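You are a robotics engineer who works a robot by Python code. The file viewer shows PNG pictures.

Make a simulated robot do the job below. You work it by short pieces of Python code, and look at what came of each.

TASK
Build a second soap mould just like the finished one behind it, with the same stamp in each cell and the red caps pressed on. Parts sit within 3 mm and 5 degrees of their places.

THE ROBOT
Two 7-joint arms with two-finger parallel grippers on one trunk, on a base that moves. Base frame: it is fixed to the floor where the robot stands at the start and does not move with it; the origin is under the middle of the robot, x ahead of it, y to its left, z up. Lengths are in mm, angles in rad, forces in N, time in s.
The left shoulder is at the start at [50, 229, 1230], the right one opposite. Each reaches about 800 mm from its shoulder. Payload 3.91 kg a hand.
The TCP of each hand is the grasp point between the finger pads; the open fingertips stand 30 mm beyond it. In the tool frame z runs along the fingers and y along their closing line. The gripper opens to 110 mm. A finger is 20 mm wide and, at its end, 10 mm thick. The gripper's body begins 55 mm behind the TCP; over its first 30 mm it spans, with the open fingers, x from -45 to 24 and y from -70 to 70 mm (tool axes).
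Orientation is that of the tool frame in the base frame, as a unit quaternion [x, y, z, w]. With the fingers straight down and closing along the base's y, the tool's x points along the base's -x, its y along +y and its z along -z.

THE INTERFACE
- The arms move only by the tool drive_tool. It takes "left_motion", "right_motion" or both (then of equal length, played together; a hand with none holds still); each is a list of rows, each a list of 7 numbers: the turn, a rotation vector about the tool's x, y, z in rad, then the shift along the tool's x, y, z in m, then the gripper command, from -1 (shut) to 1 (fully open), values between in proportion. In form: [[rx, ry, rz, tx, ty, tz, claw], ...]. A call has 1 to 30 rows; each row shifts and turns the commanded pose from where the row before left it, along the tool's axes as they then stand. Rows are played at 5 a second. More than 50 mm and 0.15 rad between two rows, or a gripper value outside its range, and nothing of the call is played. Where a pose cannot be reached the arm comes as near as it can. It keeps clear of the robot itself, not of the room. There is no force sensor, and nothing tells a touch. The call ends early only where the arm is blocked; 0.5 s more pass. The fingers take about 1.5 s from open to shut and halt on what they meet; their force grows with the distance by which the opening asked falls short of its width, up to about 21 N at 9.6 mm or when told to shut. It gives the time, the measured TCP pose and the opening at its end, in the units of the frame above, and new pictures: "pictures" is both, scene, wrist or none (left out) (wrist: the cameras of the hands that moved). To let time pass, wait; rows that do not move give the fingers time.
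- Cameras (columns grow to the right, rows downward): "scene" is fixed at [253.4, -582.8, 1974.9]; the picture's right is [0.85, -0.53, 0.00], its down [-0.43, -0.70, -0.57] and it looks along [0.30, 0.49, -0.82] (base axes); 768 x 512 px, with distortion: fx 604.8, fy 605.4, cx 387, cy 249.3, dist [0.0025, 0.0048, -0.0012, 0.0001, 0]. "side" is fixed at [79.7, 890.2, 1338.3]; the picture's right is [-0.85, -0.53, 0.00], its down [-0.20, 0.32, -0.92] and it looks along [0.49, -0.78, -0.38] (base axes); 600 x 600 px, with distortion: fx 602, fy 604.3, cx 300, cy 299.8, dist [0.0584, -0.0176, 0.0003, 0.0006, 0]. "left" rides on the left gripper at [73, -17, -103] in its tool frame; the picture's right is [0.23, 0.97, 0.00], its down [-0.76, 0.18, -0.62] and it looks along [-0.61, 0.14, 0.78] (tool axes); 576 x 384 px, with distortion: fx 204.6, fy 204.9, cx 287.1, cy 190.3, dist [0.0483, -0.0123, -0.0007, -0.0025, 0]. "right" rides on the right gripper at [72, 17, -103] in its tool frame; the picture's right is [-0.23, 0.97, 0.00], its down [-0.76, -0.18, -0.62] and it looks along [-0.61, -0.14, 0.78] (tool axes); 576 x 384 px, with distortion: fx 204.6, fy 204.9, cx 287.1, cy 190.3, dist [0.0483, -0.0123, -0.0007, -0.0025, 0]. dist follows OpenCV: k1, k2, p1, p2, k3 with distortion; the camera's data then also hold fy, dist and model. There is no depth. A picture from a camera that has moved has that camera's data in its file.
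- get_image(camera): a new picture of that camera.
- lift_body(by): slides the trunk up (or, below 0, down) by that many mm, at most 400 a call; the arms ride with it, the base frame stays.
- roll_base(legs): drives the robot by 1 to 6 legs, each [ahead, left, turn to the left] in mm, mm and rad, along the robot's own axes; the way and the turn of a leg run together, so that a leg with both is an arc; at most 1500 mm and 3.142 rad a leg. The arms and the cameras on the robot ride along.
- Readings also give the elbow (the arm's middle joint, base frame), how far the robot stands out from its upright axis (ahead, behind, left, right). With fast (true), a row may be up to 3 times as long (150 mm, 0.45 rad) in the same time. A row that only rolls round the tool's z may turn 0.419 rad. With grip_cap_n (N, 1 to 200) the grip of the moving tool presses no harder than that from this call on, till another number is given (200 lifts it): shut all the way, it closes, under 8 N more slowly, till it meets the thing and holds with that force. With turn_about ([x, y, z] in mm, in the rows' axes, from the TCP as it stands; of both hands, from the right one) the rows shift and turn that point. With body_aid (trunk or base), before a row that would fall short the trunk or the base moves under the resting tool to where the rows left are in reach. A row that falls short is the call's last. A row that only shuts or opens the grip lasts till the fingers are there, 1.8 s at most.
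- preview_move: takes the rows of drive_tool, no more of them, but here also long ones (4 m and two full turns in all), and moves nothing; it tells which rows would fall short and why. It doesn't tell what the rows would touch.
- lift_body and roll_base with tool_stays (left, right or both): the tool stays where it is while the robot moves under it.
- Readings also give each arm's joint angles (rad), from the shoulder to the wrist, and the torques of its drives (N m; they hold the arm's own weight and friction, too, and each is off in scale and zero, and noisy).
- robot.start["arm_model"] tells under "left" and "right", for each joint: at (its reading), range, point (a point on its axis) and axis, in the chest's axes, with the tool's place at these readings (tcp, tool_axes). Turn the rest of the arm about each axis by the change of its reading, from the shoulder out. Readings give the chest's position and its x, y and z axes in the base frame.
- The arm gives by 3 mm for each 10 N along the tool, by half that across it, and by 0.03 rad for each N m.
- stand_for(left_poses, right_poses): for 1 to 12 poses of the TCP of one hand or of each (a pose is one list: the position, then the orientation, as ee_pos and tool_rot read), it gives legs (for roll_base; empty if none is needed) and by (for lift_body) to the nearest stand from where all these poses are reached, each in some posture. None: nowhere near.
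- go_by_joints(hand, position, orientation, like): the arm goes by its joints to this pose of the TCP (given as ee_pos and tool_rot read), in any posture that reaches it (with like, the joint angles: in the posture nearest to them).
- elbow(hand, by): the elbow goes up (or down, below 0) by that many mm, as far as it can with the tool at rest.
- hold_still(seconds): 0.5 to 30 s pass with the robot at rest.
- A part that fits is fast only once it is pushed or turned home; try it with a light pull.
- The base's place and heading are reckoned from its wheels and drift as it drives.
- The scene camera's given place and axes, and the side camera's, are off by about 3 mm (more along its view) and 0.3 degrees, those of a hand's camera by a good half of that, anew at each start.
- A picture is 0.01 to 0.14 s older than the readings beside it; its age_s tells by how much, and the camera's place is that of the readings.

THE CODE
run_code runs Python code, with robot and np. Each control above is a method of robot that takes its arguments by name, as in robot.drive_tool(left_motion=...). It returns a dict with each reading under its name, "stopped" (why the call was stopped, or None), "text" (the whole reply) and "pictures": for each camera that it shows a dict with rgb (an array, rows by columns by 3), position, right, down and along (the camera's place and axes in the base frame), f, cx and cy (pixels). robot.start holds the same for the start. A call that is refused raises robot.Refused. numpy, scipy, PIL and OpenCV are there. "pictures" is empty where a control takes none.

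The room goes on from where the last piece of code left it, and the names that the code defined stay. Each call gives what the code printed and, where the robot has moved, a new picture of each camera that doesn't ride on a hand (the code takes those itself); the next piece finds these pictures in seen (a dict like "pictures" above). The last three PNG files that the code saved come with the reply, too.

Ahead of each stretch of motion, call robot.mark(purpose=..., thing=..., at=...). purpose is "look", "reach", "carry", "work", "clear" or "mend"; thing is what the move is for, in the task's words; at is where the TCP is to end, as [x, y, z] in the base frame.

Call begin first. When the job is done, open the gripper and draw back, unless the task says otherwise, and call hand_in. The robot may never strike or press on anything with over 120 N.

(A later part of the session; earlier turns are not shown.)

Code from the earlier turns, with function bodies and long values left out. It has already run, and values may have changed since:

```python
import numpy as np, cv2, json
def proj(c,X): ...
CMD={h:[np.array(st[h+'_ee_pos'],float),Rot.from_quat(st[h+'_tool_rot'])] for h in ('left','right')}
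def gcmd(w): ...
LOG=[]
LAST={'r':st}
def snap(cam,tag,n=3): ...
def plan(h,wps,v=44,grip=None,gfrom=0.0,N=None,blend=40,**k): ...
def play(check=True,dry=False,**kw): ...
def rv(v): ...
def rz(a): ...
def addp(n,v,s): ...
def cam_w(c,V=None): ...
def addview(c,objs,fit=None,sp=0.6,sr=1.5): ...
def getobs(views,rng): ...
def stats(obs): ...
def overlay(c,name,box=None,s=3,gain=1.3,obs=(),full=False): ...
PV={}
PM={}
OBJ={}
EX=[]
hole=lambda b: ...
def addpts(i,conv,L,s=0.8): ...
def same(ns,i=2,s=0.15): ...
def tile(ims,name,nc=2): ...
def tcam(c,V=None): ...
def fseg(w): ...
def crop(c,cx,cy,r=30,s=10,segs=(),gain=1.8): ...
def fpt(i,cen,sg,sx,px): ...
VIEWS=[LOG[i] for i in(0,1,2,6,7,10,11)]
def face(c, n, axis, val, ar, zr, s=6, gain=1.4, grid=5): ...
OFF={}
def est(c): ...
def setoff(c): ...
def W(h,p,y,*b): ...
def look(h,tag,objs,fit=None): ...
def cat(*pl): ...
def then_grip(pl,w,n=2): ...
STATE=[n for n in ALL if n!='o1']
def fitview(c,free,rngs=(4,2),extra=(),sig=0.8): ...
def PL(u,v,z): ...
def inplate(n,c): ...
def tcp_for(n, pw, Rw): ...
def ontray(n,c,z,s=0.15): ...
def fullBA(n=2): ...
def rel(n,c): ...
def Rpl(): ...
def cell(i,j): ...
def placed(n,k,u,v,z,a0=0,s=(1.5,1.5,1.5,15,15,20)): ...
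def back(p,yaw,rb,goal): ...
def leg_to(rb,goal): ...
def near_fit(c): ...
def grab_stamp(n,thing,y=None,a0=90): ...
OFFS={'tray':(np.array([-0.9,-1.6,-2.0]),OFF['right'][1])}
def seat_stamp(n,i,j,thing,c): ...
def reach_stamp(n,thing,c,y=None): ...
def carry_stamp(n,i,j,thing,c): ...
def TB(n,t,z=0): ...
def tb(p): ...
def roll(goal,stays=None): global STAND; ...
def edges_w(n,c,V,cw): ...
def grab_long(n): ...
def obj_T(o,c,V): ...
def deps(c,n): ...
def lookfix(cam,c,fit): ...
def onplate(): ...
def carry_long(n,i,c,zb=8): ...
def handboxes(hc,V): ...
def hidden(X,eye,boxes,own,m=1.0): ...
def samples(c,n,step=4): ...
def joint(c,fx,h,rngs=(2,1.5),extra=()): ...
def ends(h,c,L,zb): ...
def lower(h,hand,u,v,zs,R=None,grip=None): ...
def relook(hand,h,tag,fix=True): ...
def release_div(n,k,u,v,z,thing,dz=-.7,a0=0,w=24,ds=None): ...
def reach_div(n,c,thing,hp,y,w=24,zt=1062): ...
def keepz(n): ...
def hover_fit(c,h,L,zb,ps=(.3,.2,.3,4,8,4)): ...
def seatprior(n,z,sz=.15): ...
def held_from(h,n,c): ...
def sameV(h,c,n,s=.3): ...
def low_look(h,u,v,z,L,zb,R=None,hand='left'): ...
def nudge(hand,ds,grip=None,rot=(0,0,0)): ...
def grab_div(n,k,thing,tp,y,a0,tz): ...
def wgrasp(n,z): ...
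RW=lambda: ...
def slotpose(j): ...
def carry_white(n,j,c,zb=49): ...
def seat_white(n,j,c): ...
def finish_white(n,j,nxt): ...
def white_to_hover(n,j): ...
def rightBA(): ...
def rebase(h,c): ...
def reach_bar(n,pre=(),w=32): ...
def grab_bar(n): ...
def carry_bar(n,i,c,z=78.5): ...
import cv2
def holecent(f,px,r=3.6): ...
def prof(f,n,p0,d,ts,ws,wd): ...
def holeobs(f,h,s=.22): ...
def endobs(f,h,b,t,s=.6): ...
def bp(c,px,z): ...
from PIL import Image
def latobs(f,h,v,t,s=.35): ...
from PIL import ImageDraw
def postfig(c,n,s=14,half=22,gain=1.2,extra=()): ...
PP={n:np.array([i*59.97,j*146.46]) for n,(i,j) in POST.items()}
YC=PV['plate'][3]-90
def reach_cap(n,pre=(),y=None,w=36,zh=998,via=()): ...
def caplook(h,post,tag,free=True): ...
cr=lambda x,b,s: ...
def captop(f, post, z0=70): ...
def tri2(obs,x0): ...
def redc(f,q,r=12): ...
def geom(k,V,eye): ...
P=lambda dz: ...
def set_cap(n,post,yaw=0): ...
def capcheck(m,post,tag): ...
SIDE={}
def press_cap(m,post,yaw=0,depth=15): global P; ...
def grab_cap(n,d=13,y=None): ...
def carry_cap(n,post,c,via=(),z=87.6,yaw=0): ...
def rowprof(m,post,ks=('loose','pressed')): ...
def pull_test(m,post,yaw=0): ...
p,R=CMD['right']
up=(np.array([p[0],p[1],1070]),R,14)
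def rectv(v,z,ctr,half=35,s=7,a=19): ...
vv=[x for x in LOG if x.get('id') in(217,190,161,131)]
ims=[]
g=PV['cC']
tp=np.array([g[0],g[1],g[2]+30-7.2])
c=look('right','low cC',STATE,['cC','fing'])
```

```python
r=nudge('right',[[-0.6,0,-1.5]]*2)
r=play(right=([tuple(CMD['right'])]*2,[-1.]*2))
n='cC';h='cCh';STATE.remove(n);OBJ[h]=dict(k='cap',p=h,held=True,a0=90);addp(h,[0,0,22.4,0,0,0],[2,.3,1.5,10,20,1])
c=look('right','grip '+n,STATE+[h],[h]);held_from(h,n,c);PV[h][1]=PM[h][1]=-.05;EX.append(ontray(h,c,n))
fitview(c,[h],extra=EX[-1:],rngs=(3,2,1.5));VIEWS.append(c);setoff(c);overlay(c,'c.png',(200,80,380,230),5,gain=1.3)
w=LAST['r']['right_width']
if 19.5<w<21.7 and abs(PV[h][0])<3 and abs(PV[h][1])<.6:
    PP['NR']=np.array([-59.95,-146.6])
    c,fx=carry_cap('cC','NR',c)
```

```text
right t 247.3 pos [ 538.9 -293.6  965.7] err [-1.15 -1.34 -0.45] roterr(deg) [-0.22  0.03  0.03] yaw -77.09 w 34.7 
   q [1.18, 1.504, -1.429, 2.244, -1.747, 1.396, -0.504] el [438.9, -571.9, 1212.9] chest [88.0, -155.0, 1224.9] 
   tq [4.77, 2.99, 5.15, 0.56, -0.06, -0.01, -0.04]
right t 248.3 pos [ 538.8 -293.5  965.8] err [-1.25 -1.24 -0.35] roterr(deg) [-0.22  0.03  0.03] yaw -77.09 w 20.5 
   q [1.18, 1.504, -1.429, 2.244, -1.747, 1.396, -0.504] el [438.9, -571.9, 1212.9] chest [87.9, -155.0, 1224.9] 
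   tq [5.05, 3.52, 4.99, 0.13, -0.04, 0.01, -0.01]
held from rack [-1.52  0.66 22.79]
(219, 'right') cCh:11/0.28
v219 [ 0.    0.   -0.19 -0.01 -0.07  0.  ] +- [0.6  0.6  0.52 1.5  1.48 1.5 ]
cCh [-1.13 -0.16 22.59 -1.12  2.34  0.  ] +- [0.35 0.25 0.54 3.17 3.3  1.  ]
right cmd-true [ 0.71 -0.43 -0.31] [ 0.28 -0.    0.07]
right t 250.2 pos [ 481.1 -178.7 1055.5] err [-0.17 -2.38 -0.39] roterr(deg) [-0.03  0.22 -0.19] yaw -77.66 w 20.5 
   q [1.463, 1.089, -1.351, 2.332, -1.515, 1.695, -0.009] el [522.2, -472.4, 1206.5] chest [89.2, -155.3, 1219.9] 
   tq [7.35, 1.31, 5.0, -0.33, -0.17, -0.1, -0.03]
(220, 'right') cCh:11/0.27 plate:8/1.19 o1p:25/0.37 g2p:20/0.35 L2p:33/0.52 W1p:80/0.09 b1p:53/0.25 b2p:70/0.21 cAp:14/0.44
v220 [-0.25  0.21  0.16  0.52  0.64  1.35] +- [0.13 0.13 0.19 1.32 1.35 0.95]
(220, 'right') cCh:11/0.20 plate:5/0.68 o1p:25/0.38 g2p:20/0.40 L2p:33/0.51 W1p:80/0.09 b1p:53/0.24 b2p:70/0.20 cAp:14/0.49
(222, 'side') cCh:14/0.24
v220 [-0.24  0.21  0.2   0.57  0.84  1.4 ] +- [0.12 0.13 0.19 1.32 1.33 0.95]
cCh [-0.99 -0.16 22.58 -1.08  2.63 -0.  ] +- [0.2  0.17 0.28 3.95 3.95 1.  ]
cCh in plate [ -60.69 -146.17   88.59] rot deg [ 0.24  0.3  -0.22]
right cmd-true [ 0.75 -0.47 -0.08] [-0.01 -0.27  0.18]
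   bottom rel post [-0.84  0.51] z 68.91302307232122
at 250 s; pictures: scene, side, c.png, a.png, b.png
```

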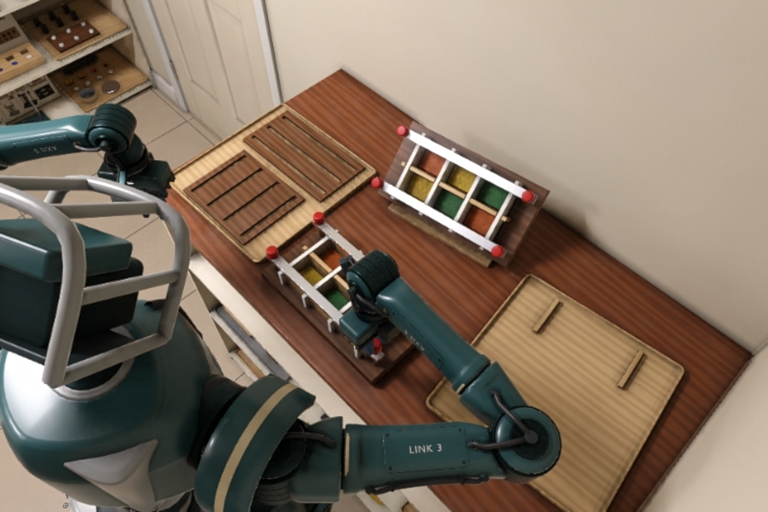

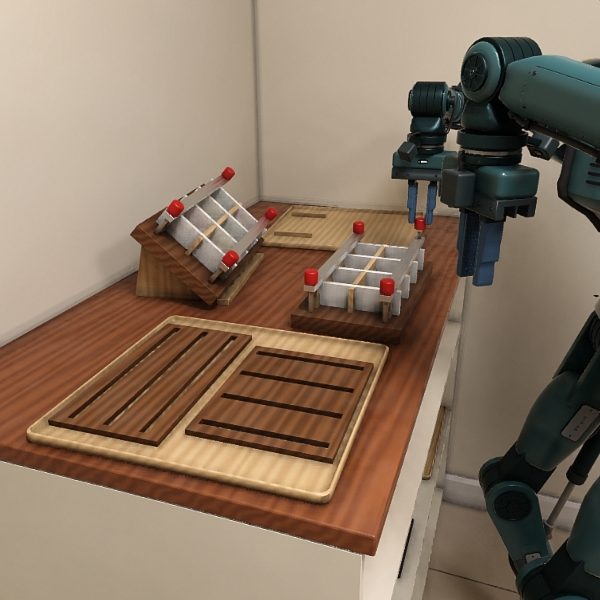

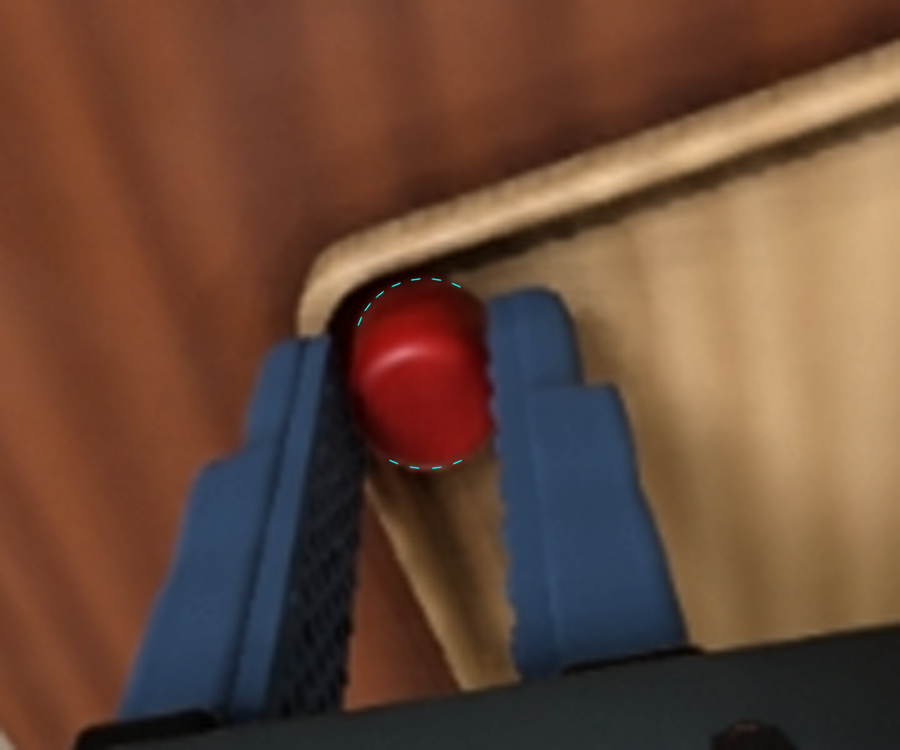

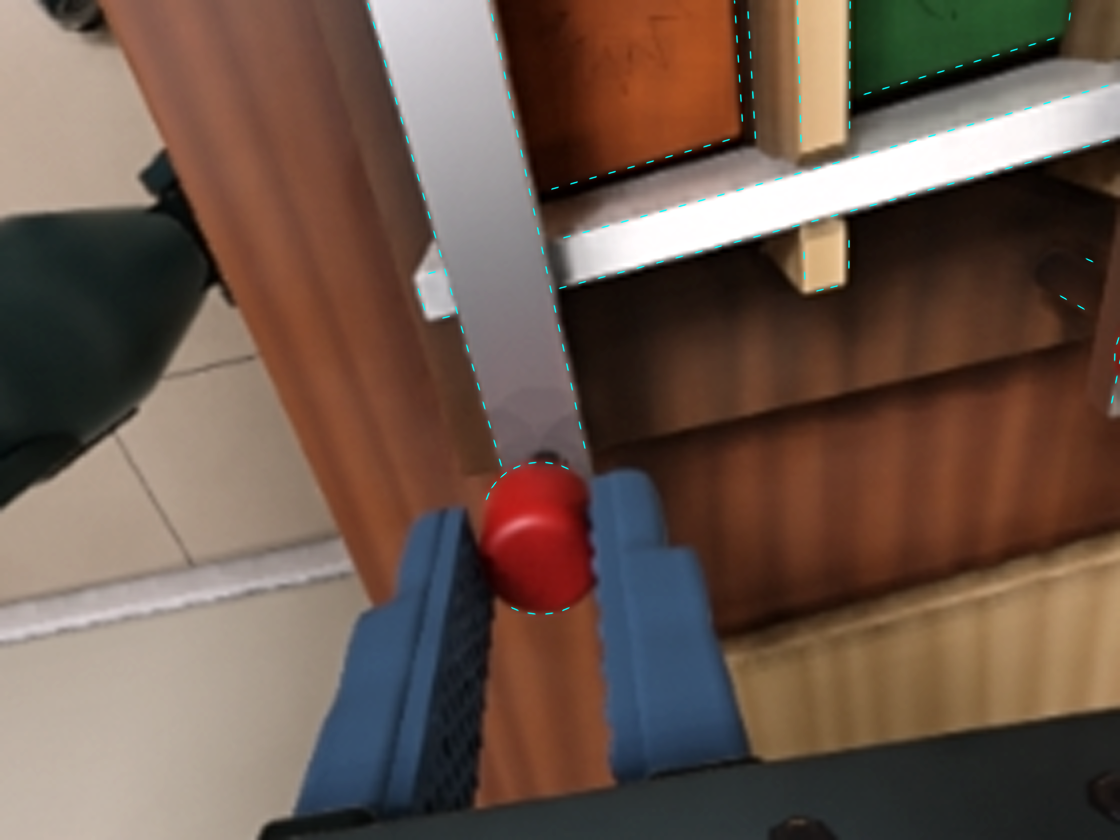

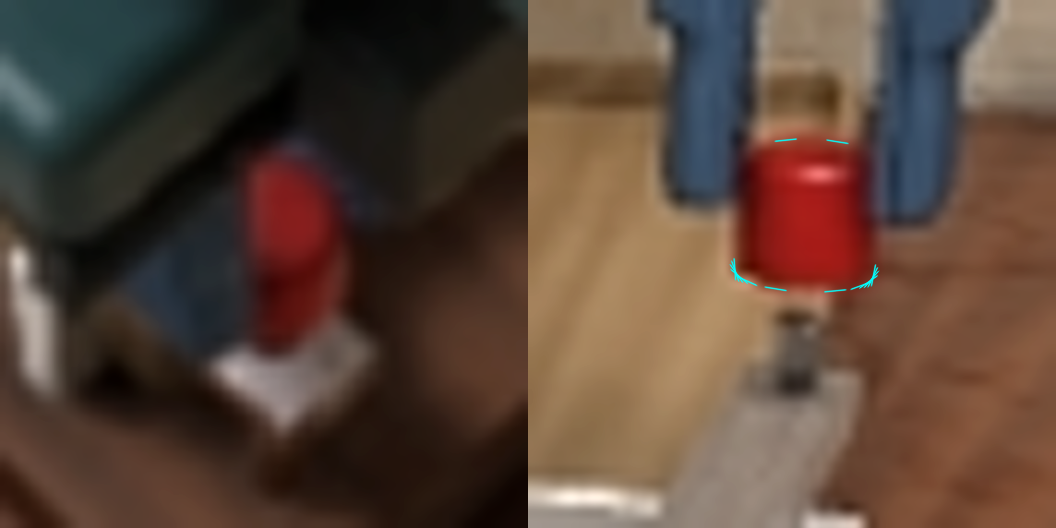

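```python
c=set_cap('cC','NR')
if c and PV['cCp'][2]<71:
    c=press_cap('cCp','NR');rowprof('cCp','NR')
```

```text
right t 251.6 pos [ 482.1 -179.3 1037.8] err [ 0.15 -2.78  0.2 ] roterr(deg) [-0.24  0.28 -0.01] yaw -77.25 w 20.5 
   q [1.421, 1.091, -1.377, 2.332, -1.578, 1.667, -0.024] el [523.5, -471.5, 1201.4] chest [88.8, -155.3, 1219.9] 
   tq [7.94, 0.86, 5.03, -1.24, -0.79, -0.03, 0.05]
(223, 'right') cCh:11/0.13 plate:11/1.40 o1p:27/0.35 g2p:20/0.26 L2p:37/0.57 W1p:88/0.13 b1p:60/0.30 b2p:69/0.21 cAp:11/0.52
v223 [-0.81  0.85 -0.26  0.65  1.32  2.15] +- [0.1  0.11 0.17 1.3  1.32 0.9 ]
cCh [-1.12 -0.2  23.09 -0.8   2.46 -0.  ] +- [0.15 0.18 0.5  3.97 3.97 1.  ]
cCh in plate [ -59.53 -146.64   70.08] rot deg [-0.14  0.1   0.29]
right cmd-true [ 0.3  -0.71 -0.36] [ 0.13 -0.33 -0.11]
right t 252.3 pos [ 481.9 -177.5 1037.2] err [-0.05 -0.98 -0.4 ] roterr(deg) [-0.24  0.28 -0.01] yaw -77.25 w 28.7 
   q [1.421, 1.089, -1.377, 2.328, -1.578, 1.669, -0.028] el [523.5, -471.5, 1201.4] chest [89.2, -155.2, 1219.9] 
   tq [7.93, 0.88, 4.9, -0.04, -0.09, -0.01, 0.05]
(224, 'right') plate:7/0.92 o1p:35/0.46 g2p:20/0.30 L2p:38/0.53 W1p:88/0.12 b1p:61/0.19 b2p:75/0.20 cAp:13/0.57 cCp:22/0.13
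v224 [ 0.58 -0.22  0.16  0.49  1.05  1.36] +- [0.1  0.11 0.17 1.29 1.31 0.88]
cCp [ -59.95 -146.7    69.74   -0.02    0.31    0.  ] +- [0.22 0.37 0.66 4.95 4.93 1.  ]
right cmd-true [-1.33 -1.13 -0.2 ] [ 0.17 -0.35 -0.1 ]
loose captop 68.96
right t 255.1 pos [ 478.9 -180.9 1047.3] err [-1.05 -2.56 17.9 ] roterr(deg) [ 0.01 -0.53 -0.14] yaw -77.66 w 0.2 
   q [1.428, 1.103, -1.356, 2.349, -1.569, 1.676, -0.012] el [520.9, -477.4, 1201.2] chest [86.5, -154.2, 1221.0] 
   tq [-2.24, -0.79, -4.47, -0.94, -0.44, -1.05, -0.02]
(226, 'right') plate:9/1.27 o1p:25/0.31 g2p:18/0.34 L2p:33/0.70 W1p:84/0.09 b1p:54/0.19 b2p:68/0.27 cAp:14/0.70
v226 [-0.28  0.94 -0.68  0.87  0.96  1.47] +- [0.11 0.12 0.19 1.31 1.34 0.93]
tips above plate 71.85602153381626 deflection [-1.69 -0.92 17.06]
right t 256.4 pos [ 480.1 -180.7 1047.8] err [ 0.15 -2.36 -0.6 ] roterr(deg) [-0.06  0.11 -0.14] yaw -77.66 w 31.8 
   q [1.433, 1.103, -1.347, 2.349, -1.55, 1.684, -0.01] el [520.2, -479.3, 1202.0] chest [88.2, -155.1, 1220.9] 
   tq [7.89, 1.25, 4.92, -0.59, -0.12, -0.06, -0.03]
(228, 'right') plate:7/0.82 o1p:25/0.41 g2p:18/0.34 L2p:33/0.62 W1p:84/0.10 b1p:54/0.19 b2p:70/0.33 cAp:13/0.53 cCp:24/0.11
v228 [-0.45  0.54  0.47  0.86  0.38  1.78] +- [0.12 0.12 0.18 1.31 1.34 0.92]
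cCp [ -60.15 -146.83   70.25   -0.09   -0.1     0.  ] +- [0.21 0.36 0.7  4.94 4.91 1.  ]
right cmd-true [ 0.06 -0.02 -0.07] [-0.04 -0.14  0.07]
pressed captop 69.72
loose R-G [ 31.  31.  31.  32.  33.  33.  37.  51.  76.  99. 111. 113. 113. 111. 109. 106. 102.  97.  91.  80.  65.  53.  46.  42.] 
    G [101. 103. 102. 104. 105. 105. 102.  94.  60.  39.  32.  62.  30.  24.  24.  23.  23.  21.  20.  16.  25.  48.  62.  76.]
pressed R-G [ 31.  31.  32.  31.  32.  33.  41.  61.  88. 108. 116. 116. 116. 116. 114. 112. 107. 101.  93.  80.  64.  53.  48.  43.] 
    G [100. 100. 101. 102. 104. 105. 103.  86.  51.  40.  41.  60.  26.  25.  25.  24.  23.  20.  20.  18.  21.  44.  66.  74.]
at 256 s; pictures: scene, side, a.png, b.png
```

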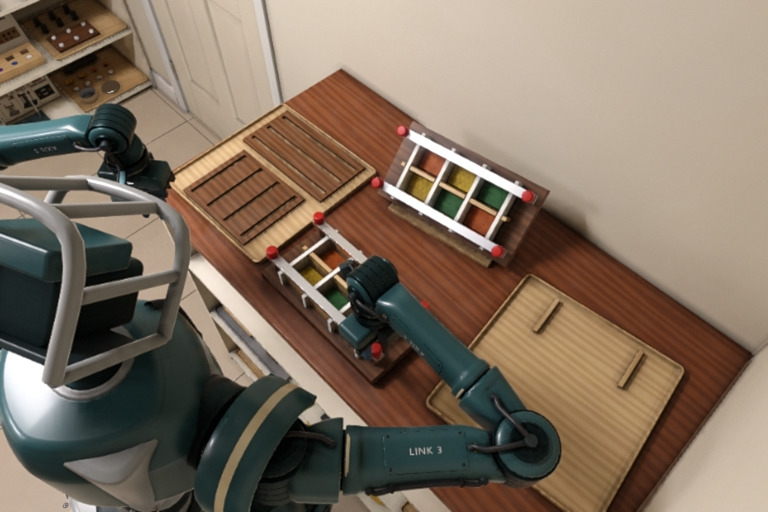

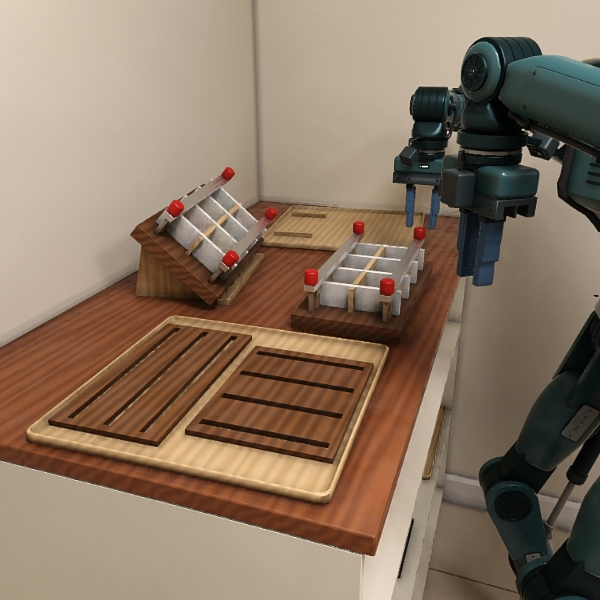

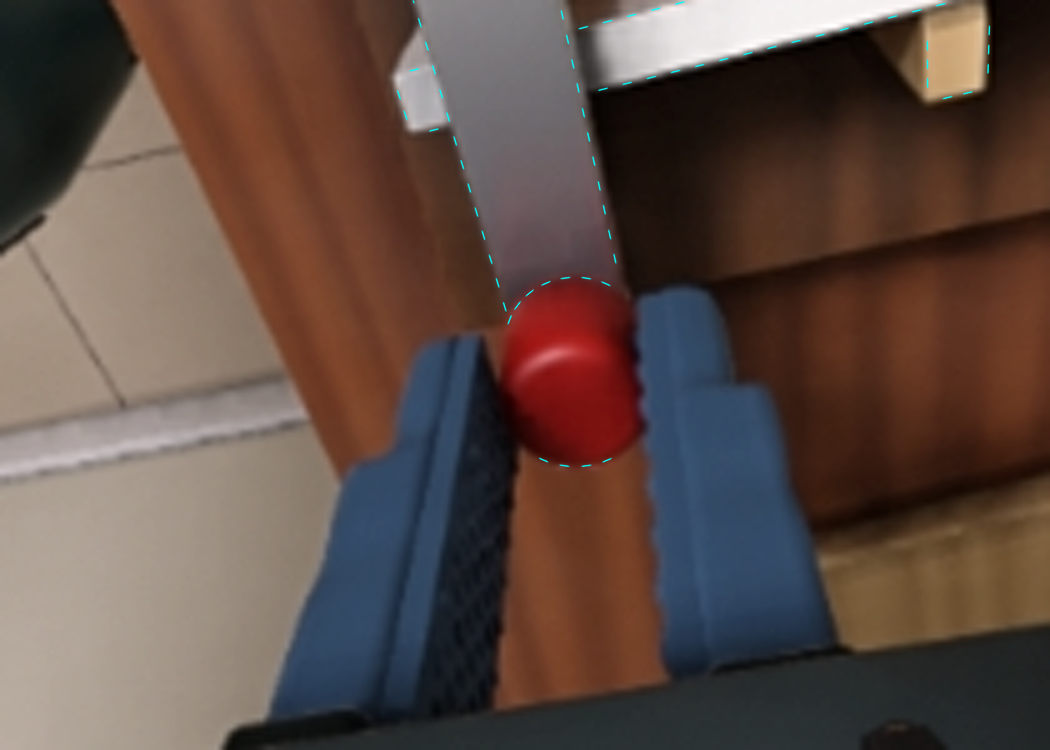

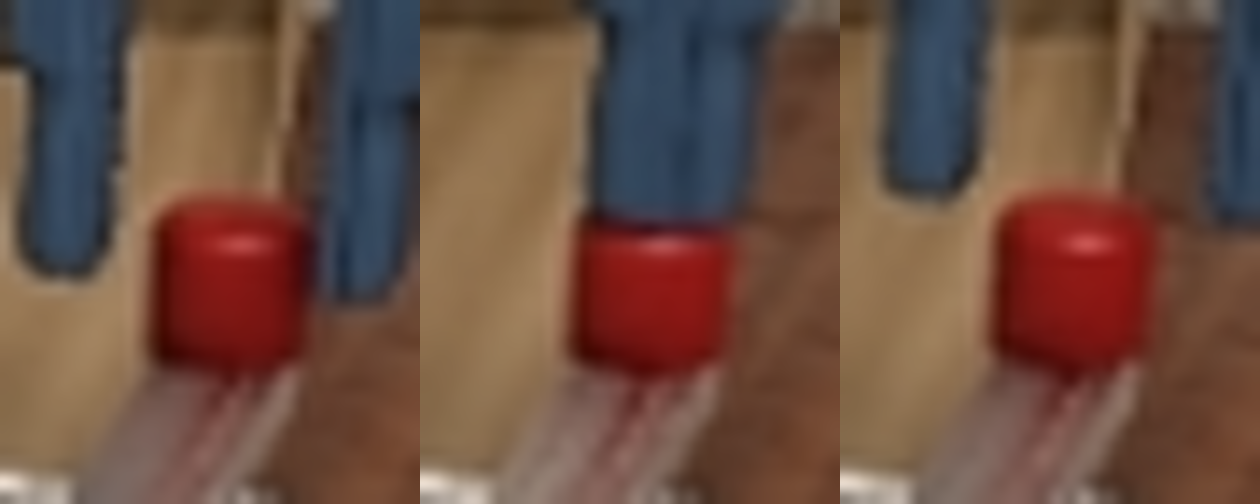

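```python
p,R=CMD['right']
robot.mark(purpose='clear',thing='soap mould',at=[510,-350,1135])
r=play(right=plan('right',[(np.array([p[0],p[1]-4,1100]),R,40),W('right',[510,-350,1135],YC)],grip=70,gfrom=.3))
c=look('right','final',STATE,['plate']+onplate())
sa=snap('side','final',12);sc_a=snap('scene','final',12)
sa=addview(sa,STATE,['plate']+onplate());sc_a=addview(sc_a,STATE,['plate']+onplate())
SIDE['cBp','final']=sa
for k in('loose','pressed','final'):
    f=SIDE['cBp',k];q=proj(cam_w(f,PV),PL(*PP['FL'],62))[0];x,y=int(q[0]),int(q[1]);print(k,(f['rgb'][y-10:y,x-1:x+2].mean(1)@[1,-1,0]).round(0))
for post in('FR','NL','NR'): print(post,round(captop(sa,post),2))
stats(getobs([sa,sc_a],1.5))
for n in onplate(): print(n,PV[n][:3],np.degrees(PV[n][3:]/1000))
Image.fromarray(cr(sc_a,(250,110,560,395),4)).save('a.png');Image.fromarray(cr(sa,(125,155,445,350),4)).save('b.png')
```

```text
right t 258.5 pos [ 510.8 -352.4 1134.2] err [ 0.74 -2.38 -0.73] roterr(deg) [ 0.29  0.08 -0.31] yaw -77.66 w 70.0 
   q [1.538, 1.731, -1.147, 2.318, -1.293, 1.847, -0.625] el [378.6, -607.4, 1237.2] chest [88.3, -155.0, 1227.7] 
   tq [2.44, -0.1, 4.54, -1.7, -0.14, 0.11, 0.05]
loose [ 40.  40.  44.  56.  81. 104. 120. 130. 135. 135.]
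pressed [ 42.  43.  51.  72.  99. 119. 129. 137. 141. 141.]
final [ 49.  51.  60.  83. 117. 141. 151. 153. 149. 144.]
FR 70.01
NL 69.02
NR 69.54
(231, 'side') plate:15/0.16 L2p:21/0.38 W1p:23/0.15 W2p:25/0.09 W3p:25/0.09 W4p:26/0.10 b1p:31/0.12 b2p:30/0.19 cAp:12/0.22 cBp:12/0.51 cDp:13/0.30 cCp:13/0.32
(232, 'scene') plate:1/0.04 o1p:9/0.68 g2p:9/0.39 y2p:9/0.45 g1p:8/0.59 o2p:8/0.40 y1p:7/0.34 L2p:46/0.39 W1p:23/0.14 W2p:22/0.15 W3p:21/0.12 W4p:24/0.12 b1p:67/0.71 b2p:67/0.26 cAp:11/0.35 cBp:12/0.16 cDp:12/0.38 cCp:12/0.31
o1p [-30.15 -74.36   7.47] [-0.17  0.05 -0.1 ]
g2p [ 31.   -73.3    7.54] [-0.11  0.    0.14]
y2p [30.05 -0.45  8.14] [-0.06 -0.21 -0.03]
g1p [-30.28   0.62   8.13] [-0.16  0.26 -0.31]
o2p [29.98 73.66  7.87] [-0.14 -0.21  0.08]
y1p [-30.36  73.43   8.11] [-0.11  0.07 -0.07]
L1p [59.71 -0.1  39.99] [ 0.   -0.28 -0.08]
L2p [ 0.34  0.3  39.98] [-0.   -0.43 -0.15]
L3p [-60.31  -0.06  40.01] [ 0.   -0.04  0.02]
W1p [  -0.45 -110.57   40.  ] [-0.09 -0.    0.13]
W2p [ -0.18 -36.9   39.99] [-0.06 -0.    0.06]
W3p [-0.37 37.54 39.95] [-0.06 -0.   -0.21]
W4p [  0.07 110.84  39.95] [-0.   -0.13  0.07]
b1p [59.64 -1.03 49.73] [-0.07 -0.25  0.  ]
b2p [-59.87  -0.32  49.18] [ 0.04 -0.31 -0.05]
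cAp [  59.93 -146.82   69.96] [-0.    0.02 -0.  ]
cBp [ 60.24 146.43  69.69] [-0.   -0.03 -0.  ]
cDp [-59.91 146.74  69.06] [0.01 0.   0.  ]
cCp [ -60.15 -146.83   70.25] [-0.   -0.01  0.  ]
at 258 s; pictures: scene, side, a.png, b.png
```

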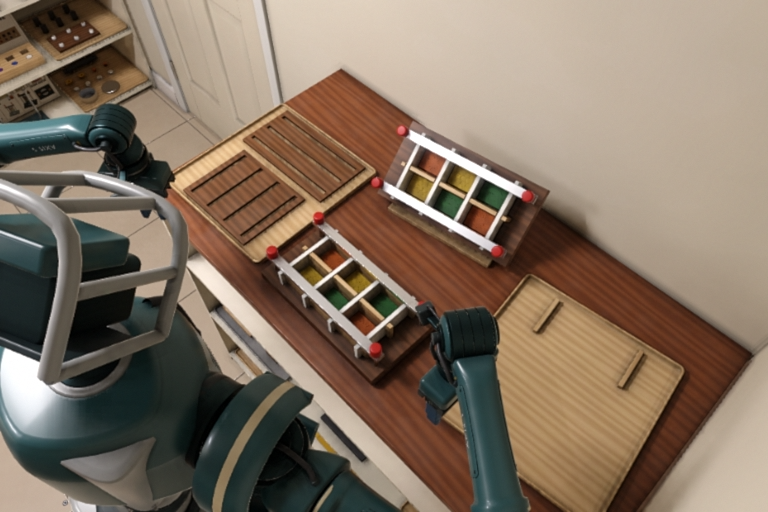

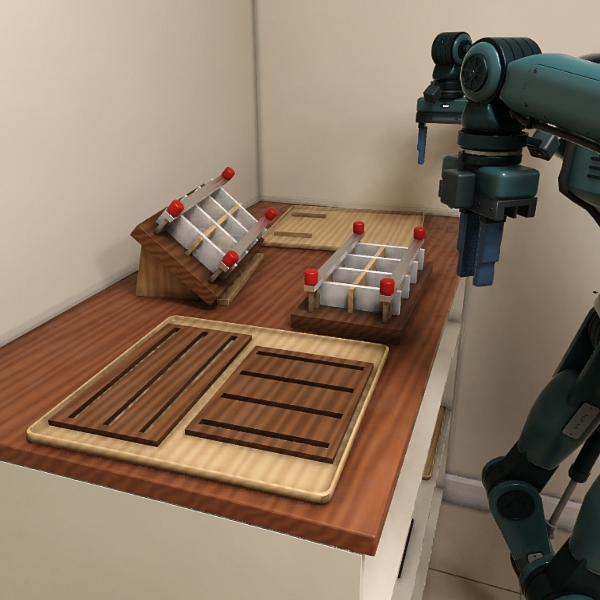

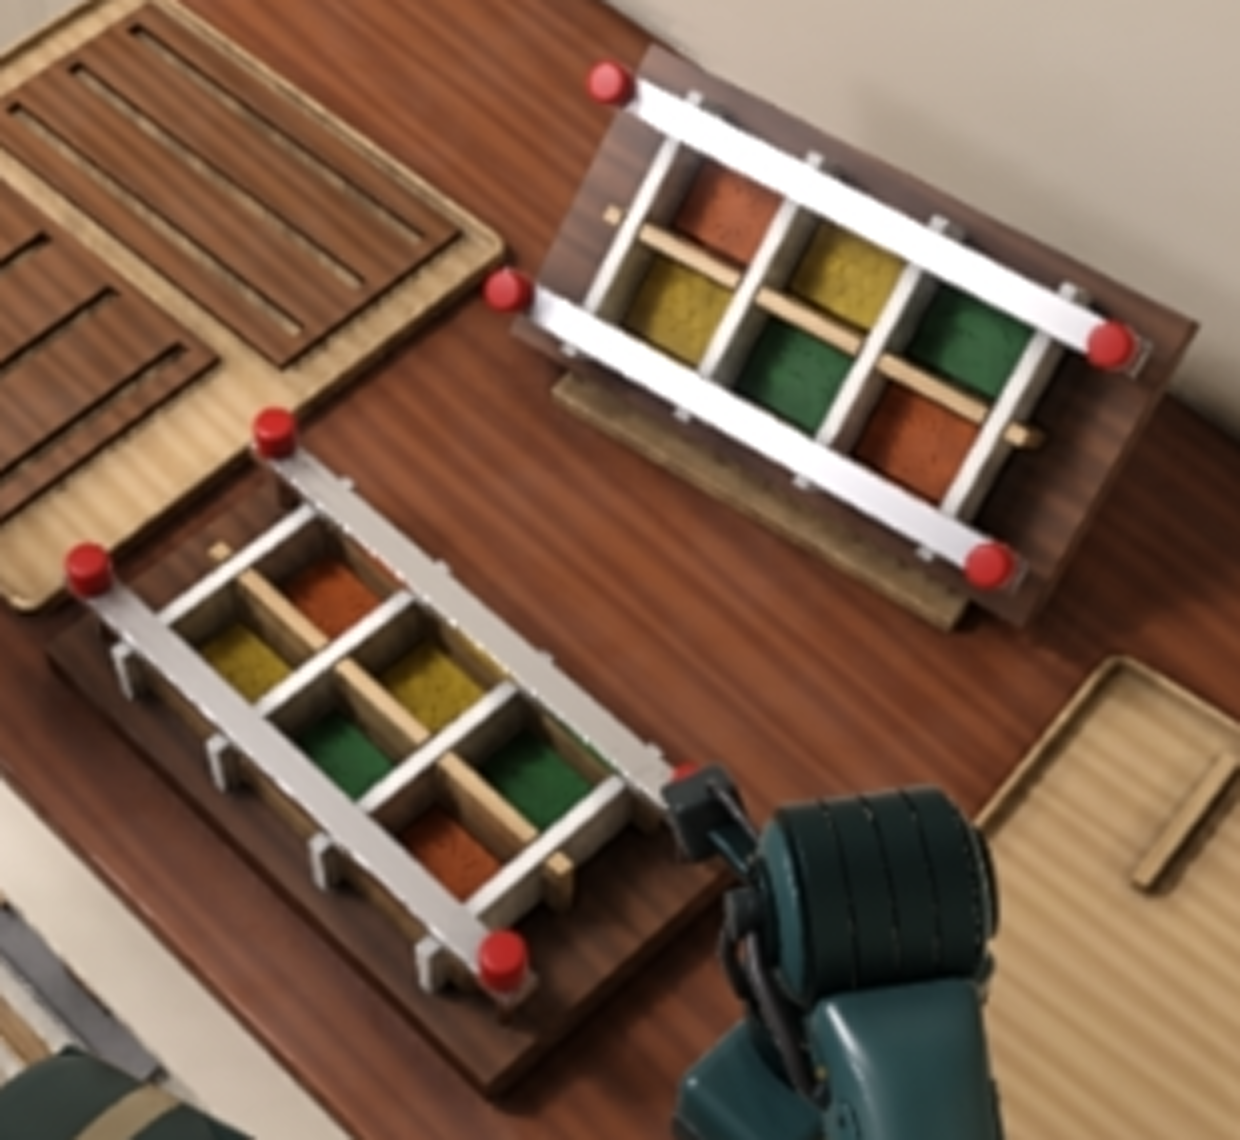

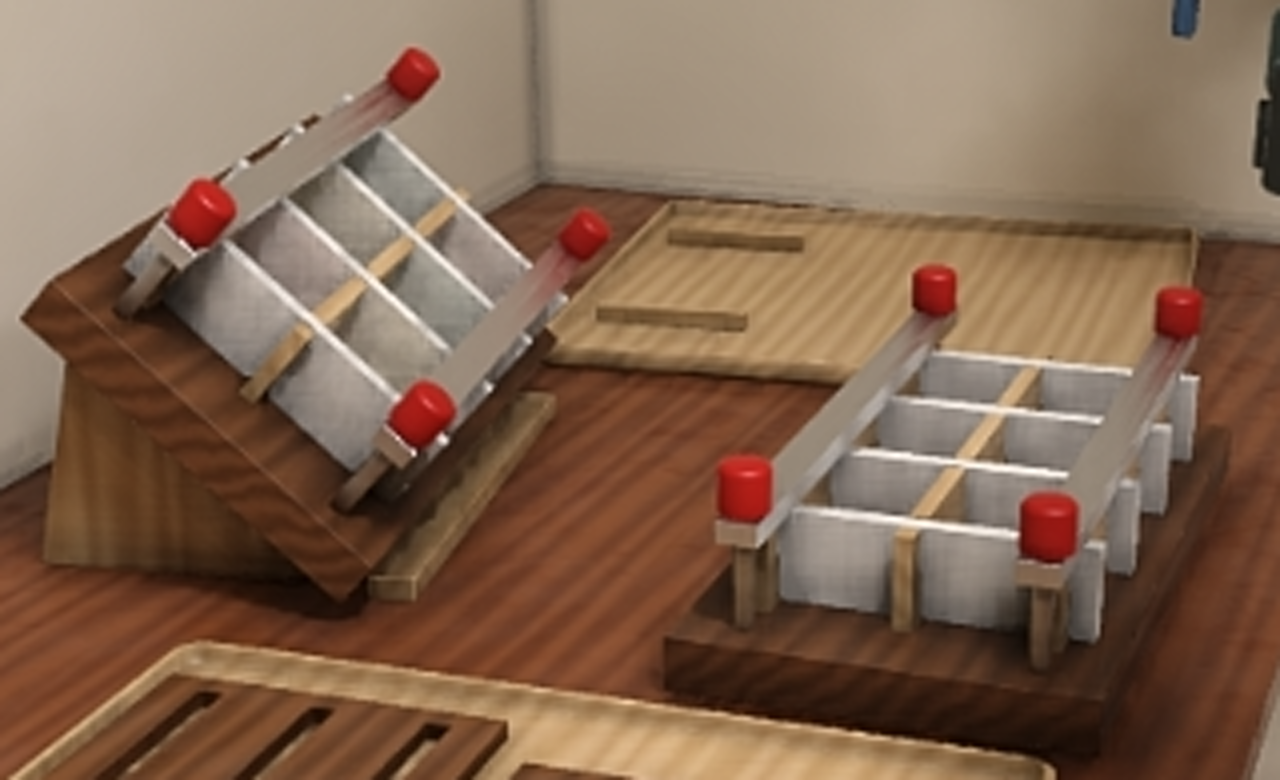

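```python
SIDE['cDp','final']=SIDE['cCp','final']=SIDE['cAp','final']=sa
sd_=[x for x in LOG if x['cam']=='side']
SIDE['cAp','loose']=[x for x in sd_ if x['tag']=='cA free'][0];SIDE['cAp','pressed']=[x for x in sd_ if x['tag']=='cA tip press'][-1]
def hl(f,post):
    q=proj(cam_w(f,PV),PL(*PP[post],66))[0];x,y=int(round(q[0])),int(round(q[1]));a=f['rgb'][y-2:y+6,x-1:x+4,1].astype(float).mean(1)
    k=1+np.argmax(a[1:-1]);w=np.clip(a[k-1:k+2]-np.sort(a)[1],0,None);return round(y-2+k+(w@[-1,0,1])/w.sum(),2)
for m,post in(('cAp','FR'),('cBp','FL'),('cDp','NL'),('cCp','NR')):
    print(m,[(k,hl(SIDE[m,k],post)) for k in('loose','pressed','pull','final') if (m,k) in SIDE])
rowprof('cDp','NL',('pressed','pull','final'))
later=[x for x in sd_ if x['id']>216] if all('id' in x for x in sd_) else sd_[-6:]
print([(x['tag'],hl(x,'NL'),round(captop(x,'NL'),2)) for x in later])
q=proj(cam_w(sa,PV),PL(*PP['NL'],62))[0];b=(int(q[0])-15,int(q[1])-18,int(q[0])+15,int(q[1])+18)
Image.fromarray(np.hstack([cr(SIDE['cDp',k],b,14) for k in('pressed','pull','final')])).save('b.png')
```

```text
cAp [('loose', np.float64(224.0)), ('pressed', np.float64(223.86)), ('final', np.float64(223.75))]
cBp [('loose', np.float64(273.55)), ('pressed', np.float64(273.09)), ('final', np.float64(273.01))]
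cDp [('loose', np.float64(282.72)), ('pressed', np.float64(282.71)), ('pull', np.float64(282.7)), ('final', np.float64(282.63))]
cCp [('loose', np.float64(229.95)), ('pressed', np.float64(229.74)), ('final', np.float64(229.66))]
pressed R-G [ 10.   9.   9.  11.  16.  33.  57.  79.  92. 100. 107. 114. 119. 119. 119. 119. 118. 117. 114. 109. 103.  92.  75.  52.] 
    G [154. 209. 124.  76.  79.  74.  49.  31.  28.  23.  43.  57.  25.  23.  23.  23.  24.  25.  24.  25.  19.  20.  22.  18.]
pull R-G [  9.  10.   9.  10.  13.  24.  42.  58.  69.  79.  88.  96. 101. 102. 102. 102. 104. 104. 103.  99.  92.  83.  68.  47.] 
    G [153. 209. 127.  77.  83.  77.  43.  24.  22.  16.  38.  50.  22.  19.  20.  21.  21.  23.  24.  23.  18.  18.  20.  19.]
final R-G [  9.   8.   9.  12.  21.  46.  86. 119. 135. 138. 134. 130. 127. 126. 125. 124. 123. 121. 119. 113. 106.  95.  76.  53.] 
    G [182. 245. 165. 120. 124. 115.  74.  47.  41.  36.  52.  59.  26.  24.  24.  24.  25.  25.  25.  25.  20.  20.  21.  19.]
[('hover post NR', np.float64(282.64), np.float64(69.07)), ('cCp loose', np.float64(282.63), np.float64(69.11)), ('cCp tip press', np.float64(282.64), np.float64(68.75)), ('cCp pressed', np.float64(282.65), np.float64(69.11)), ('final', np.float64(282.63), np.float64(69.02))]
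at 258 s; pictures: b.png
```

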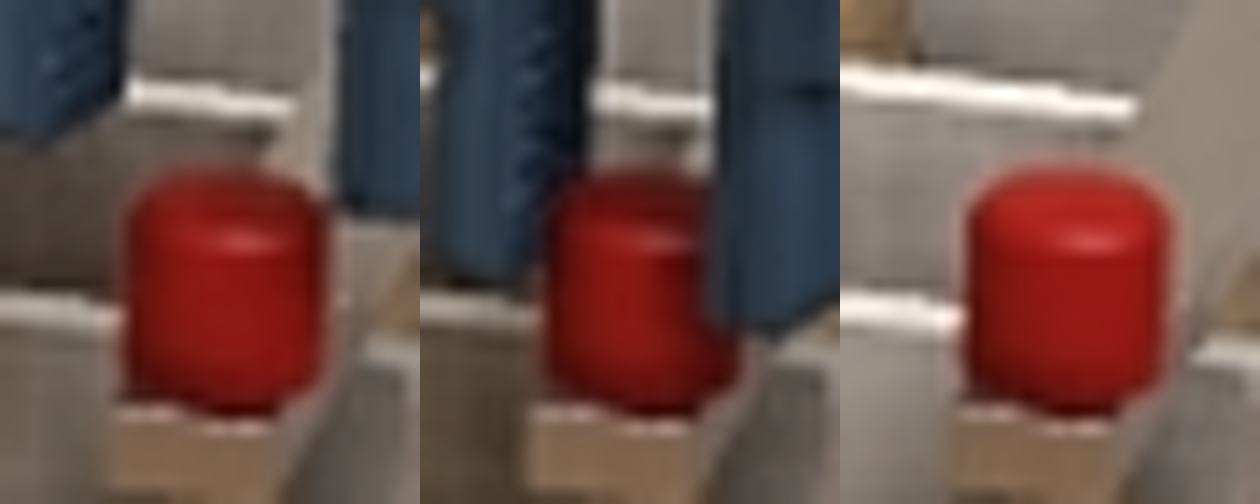

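Request:
hand_in()

```text
Handed in.
```

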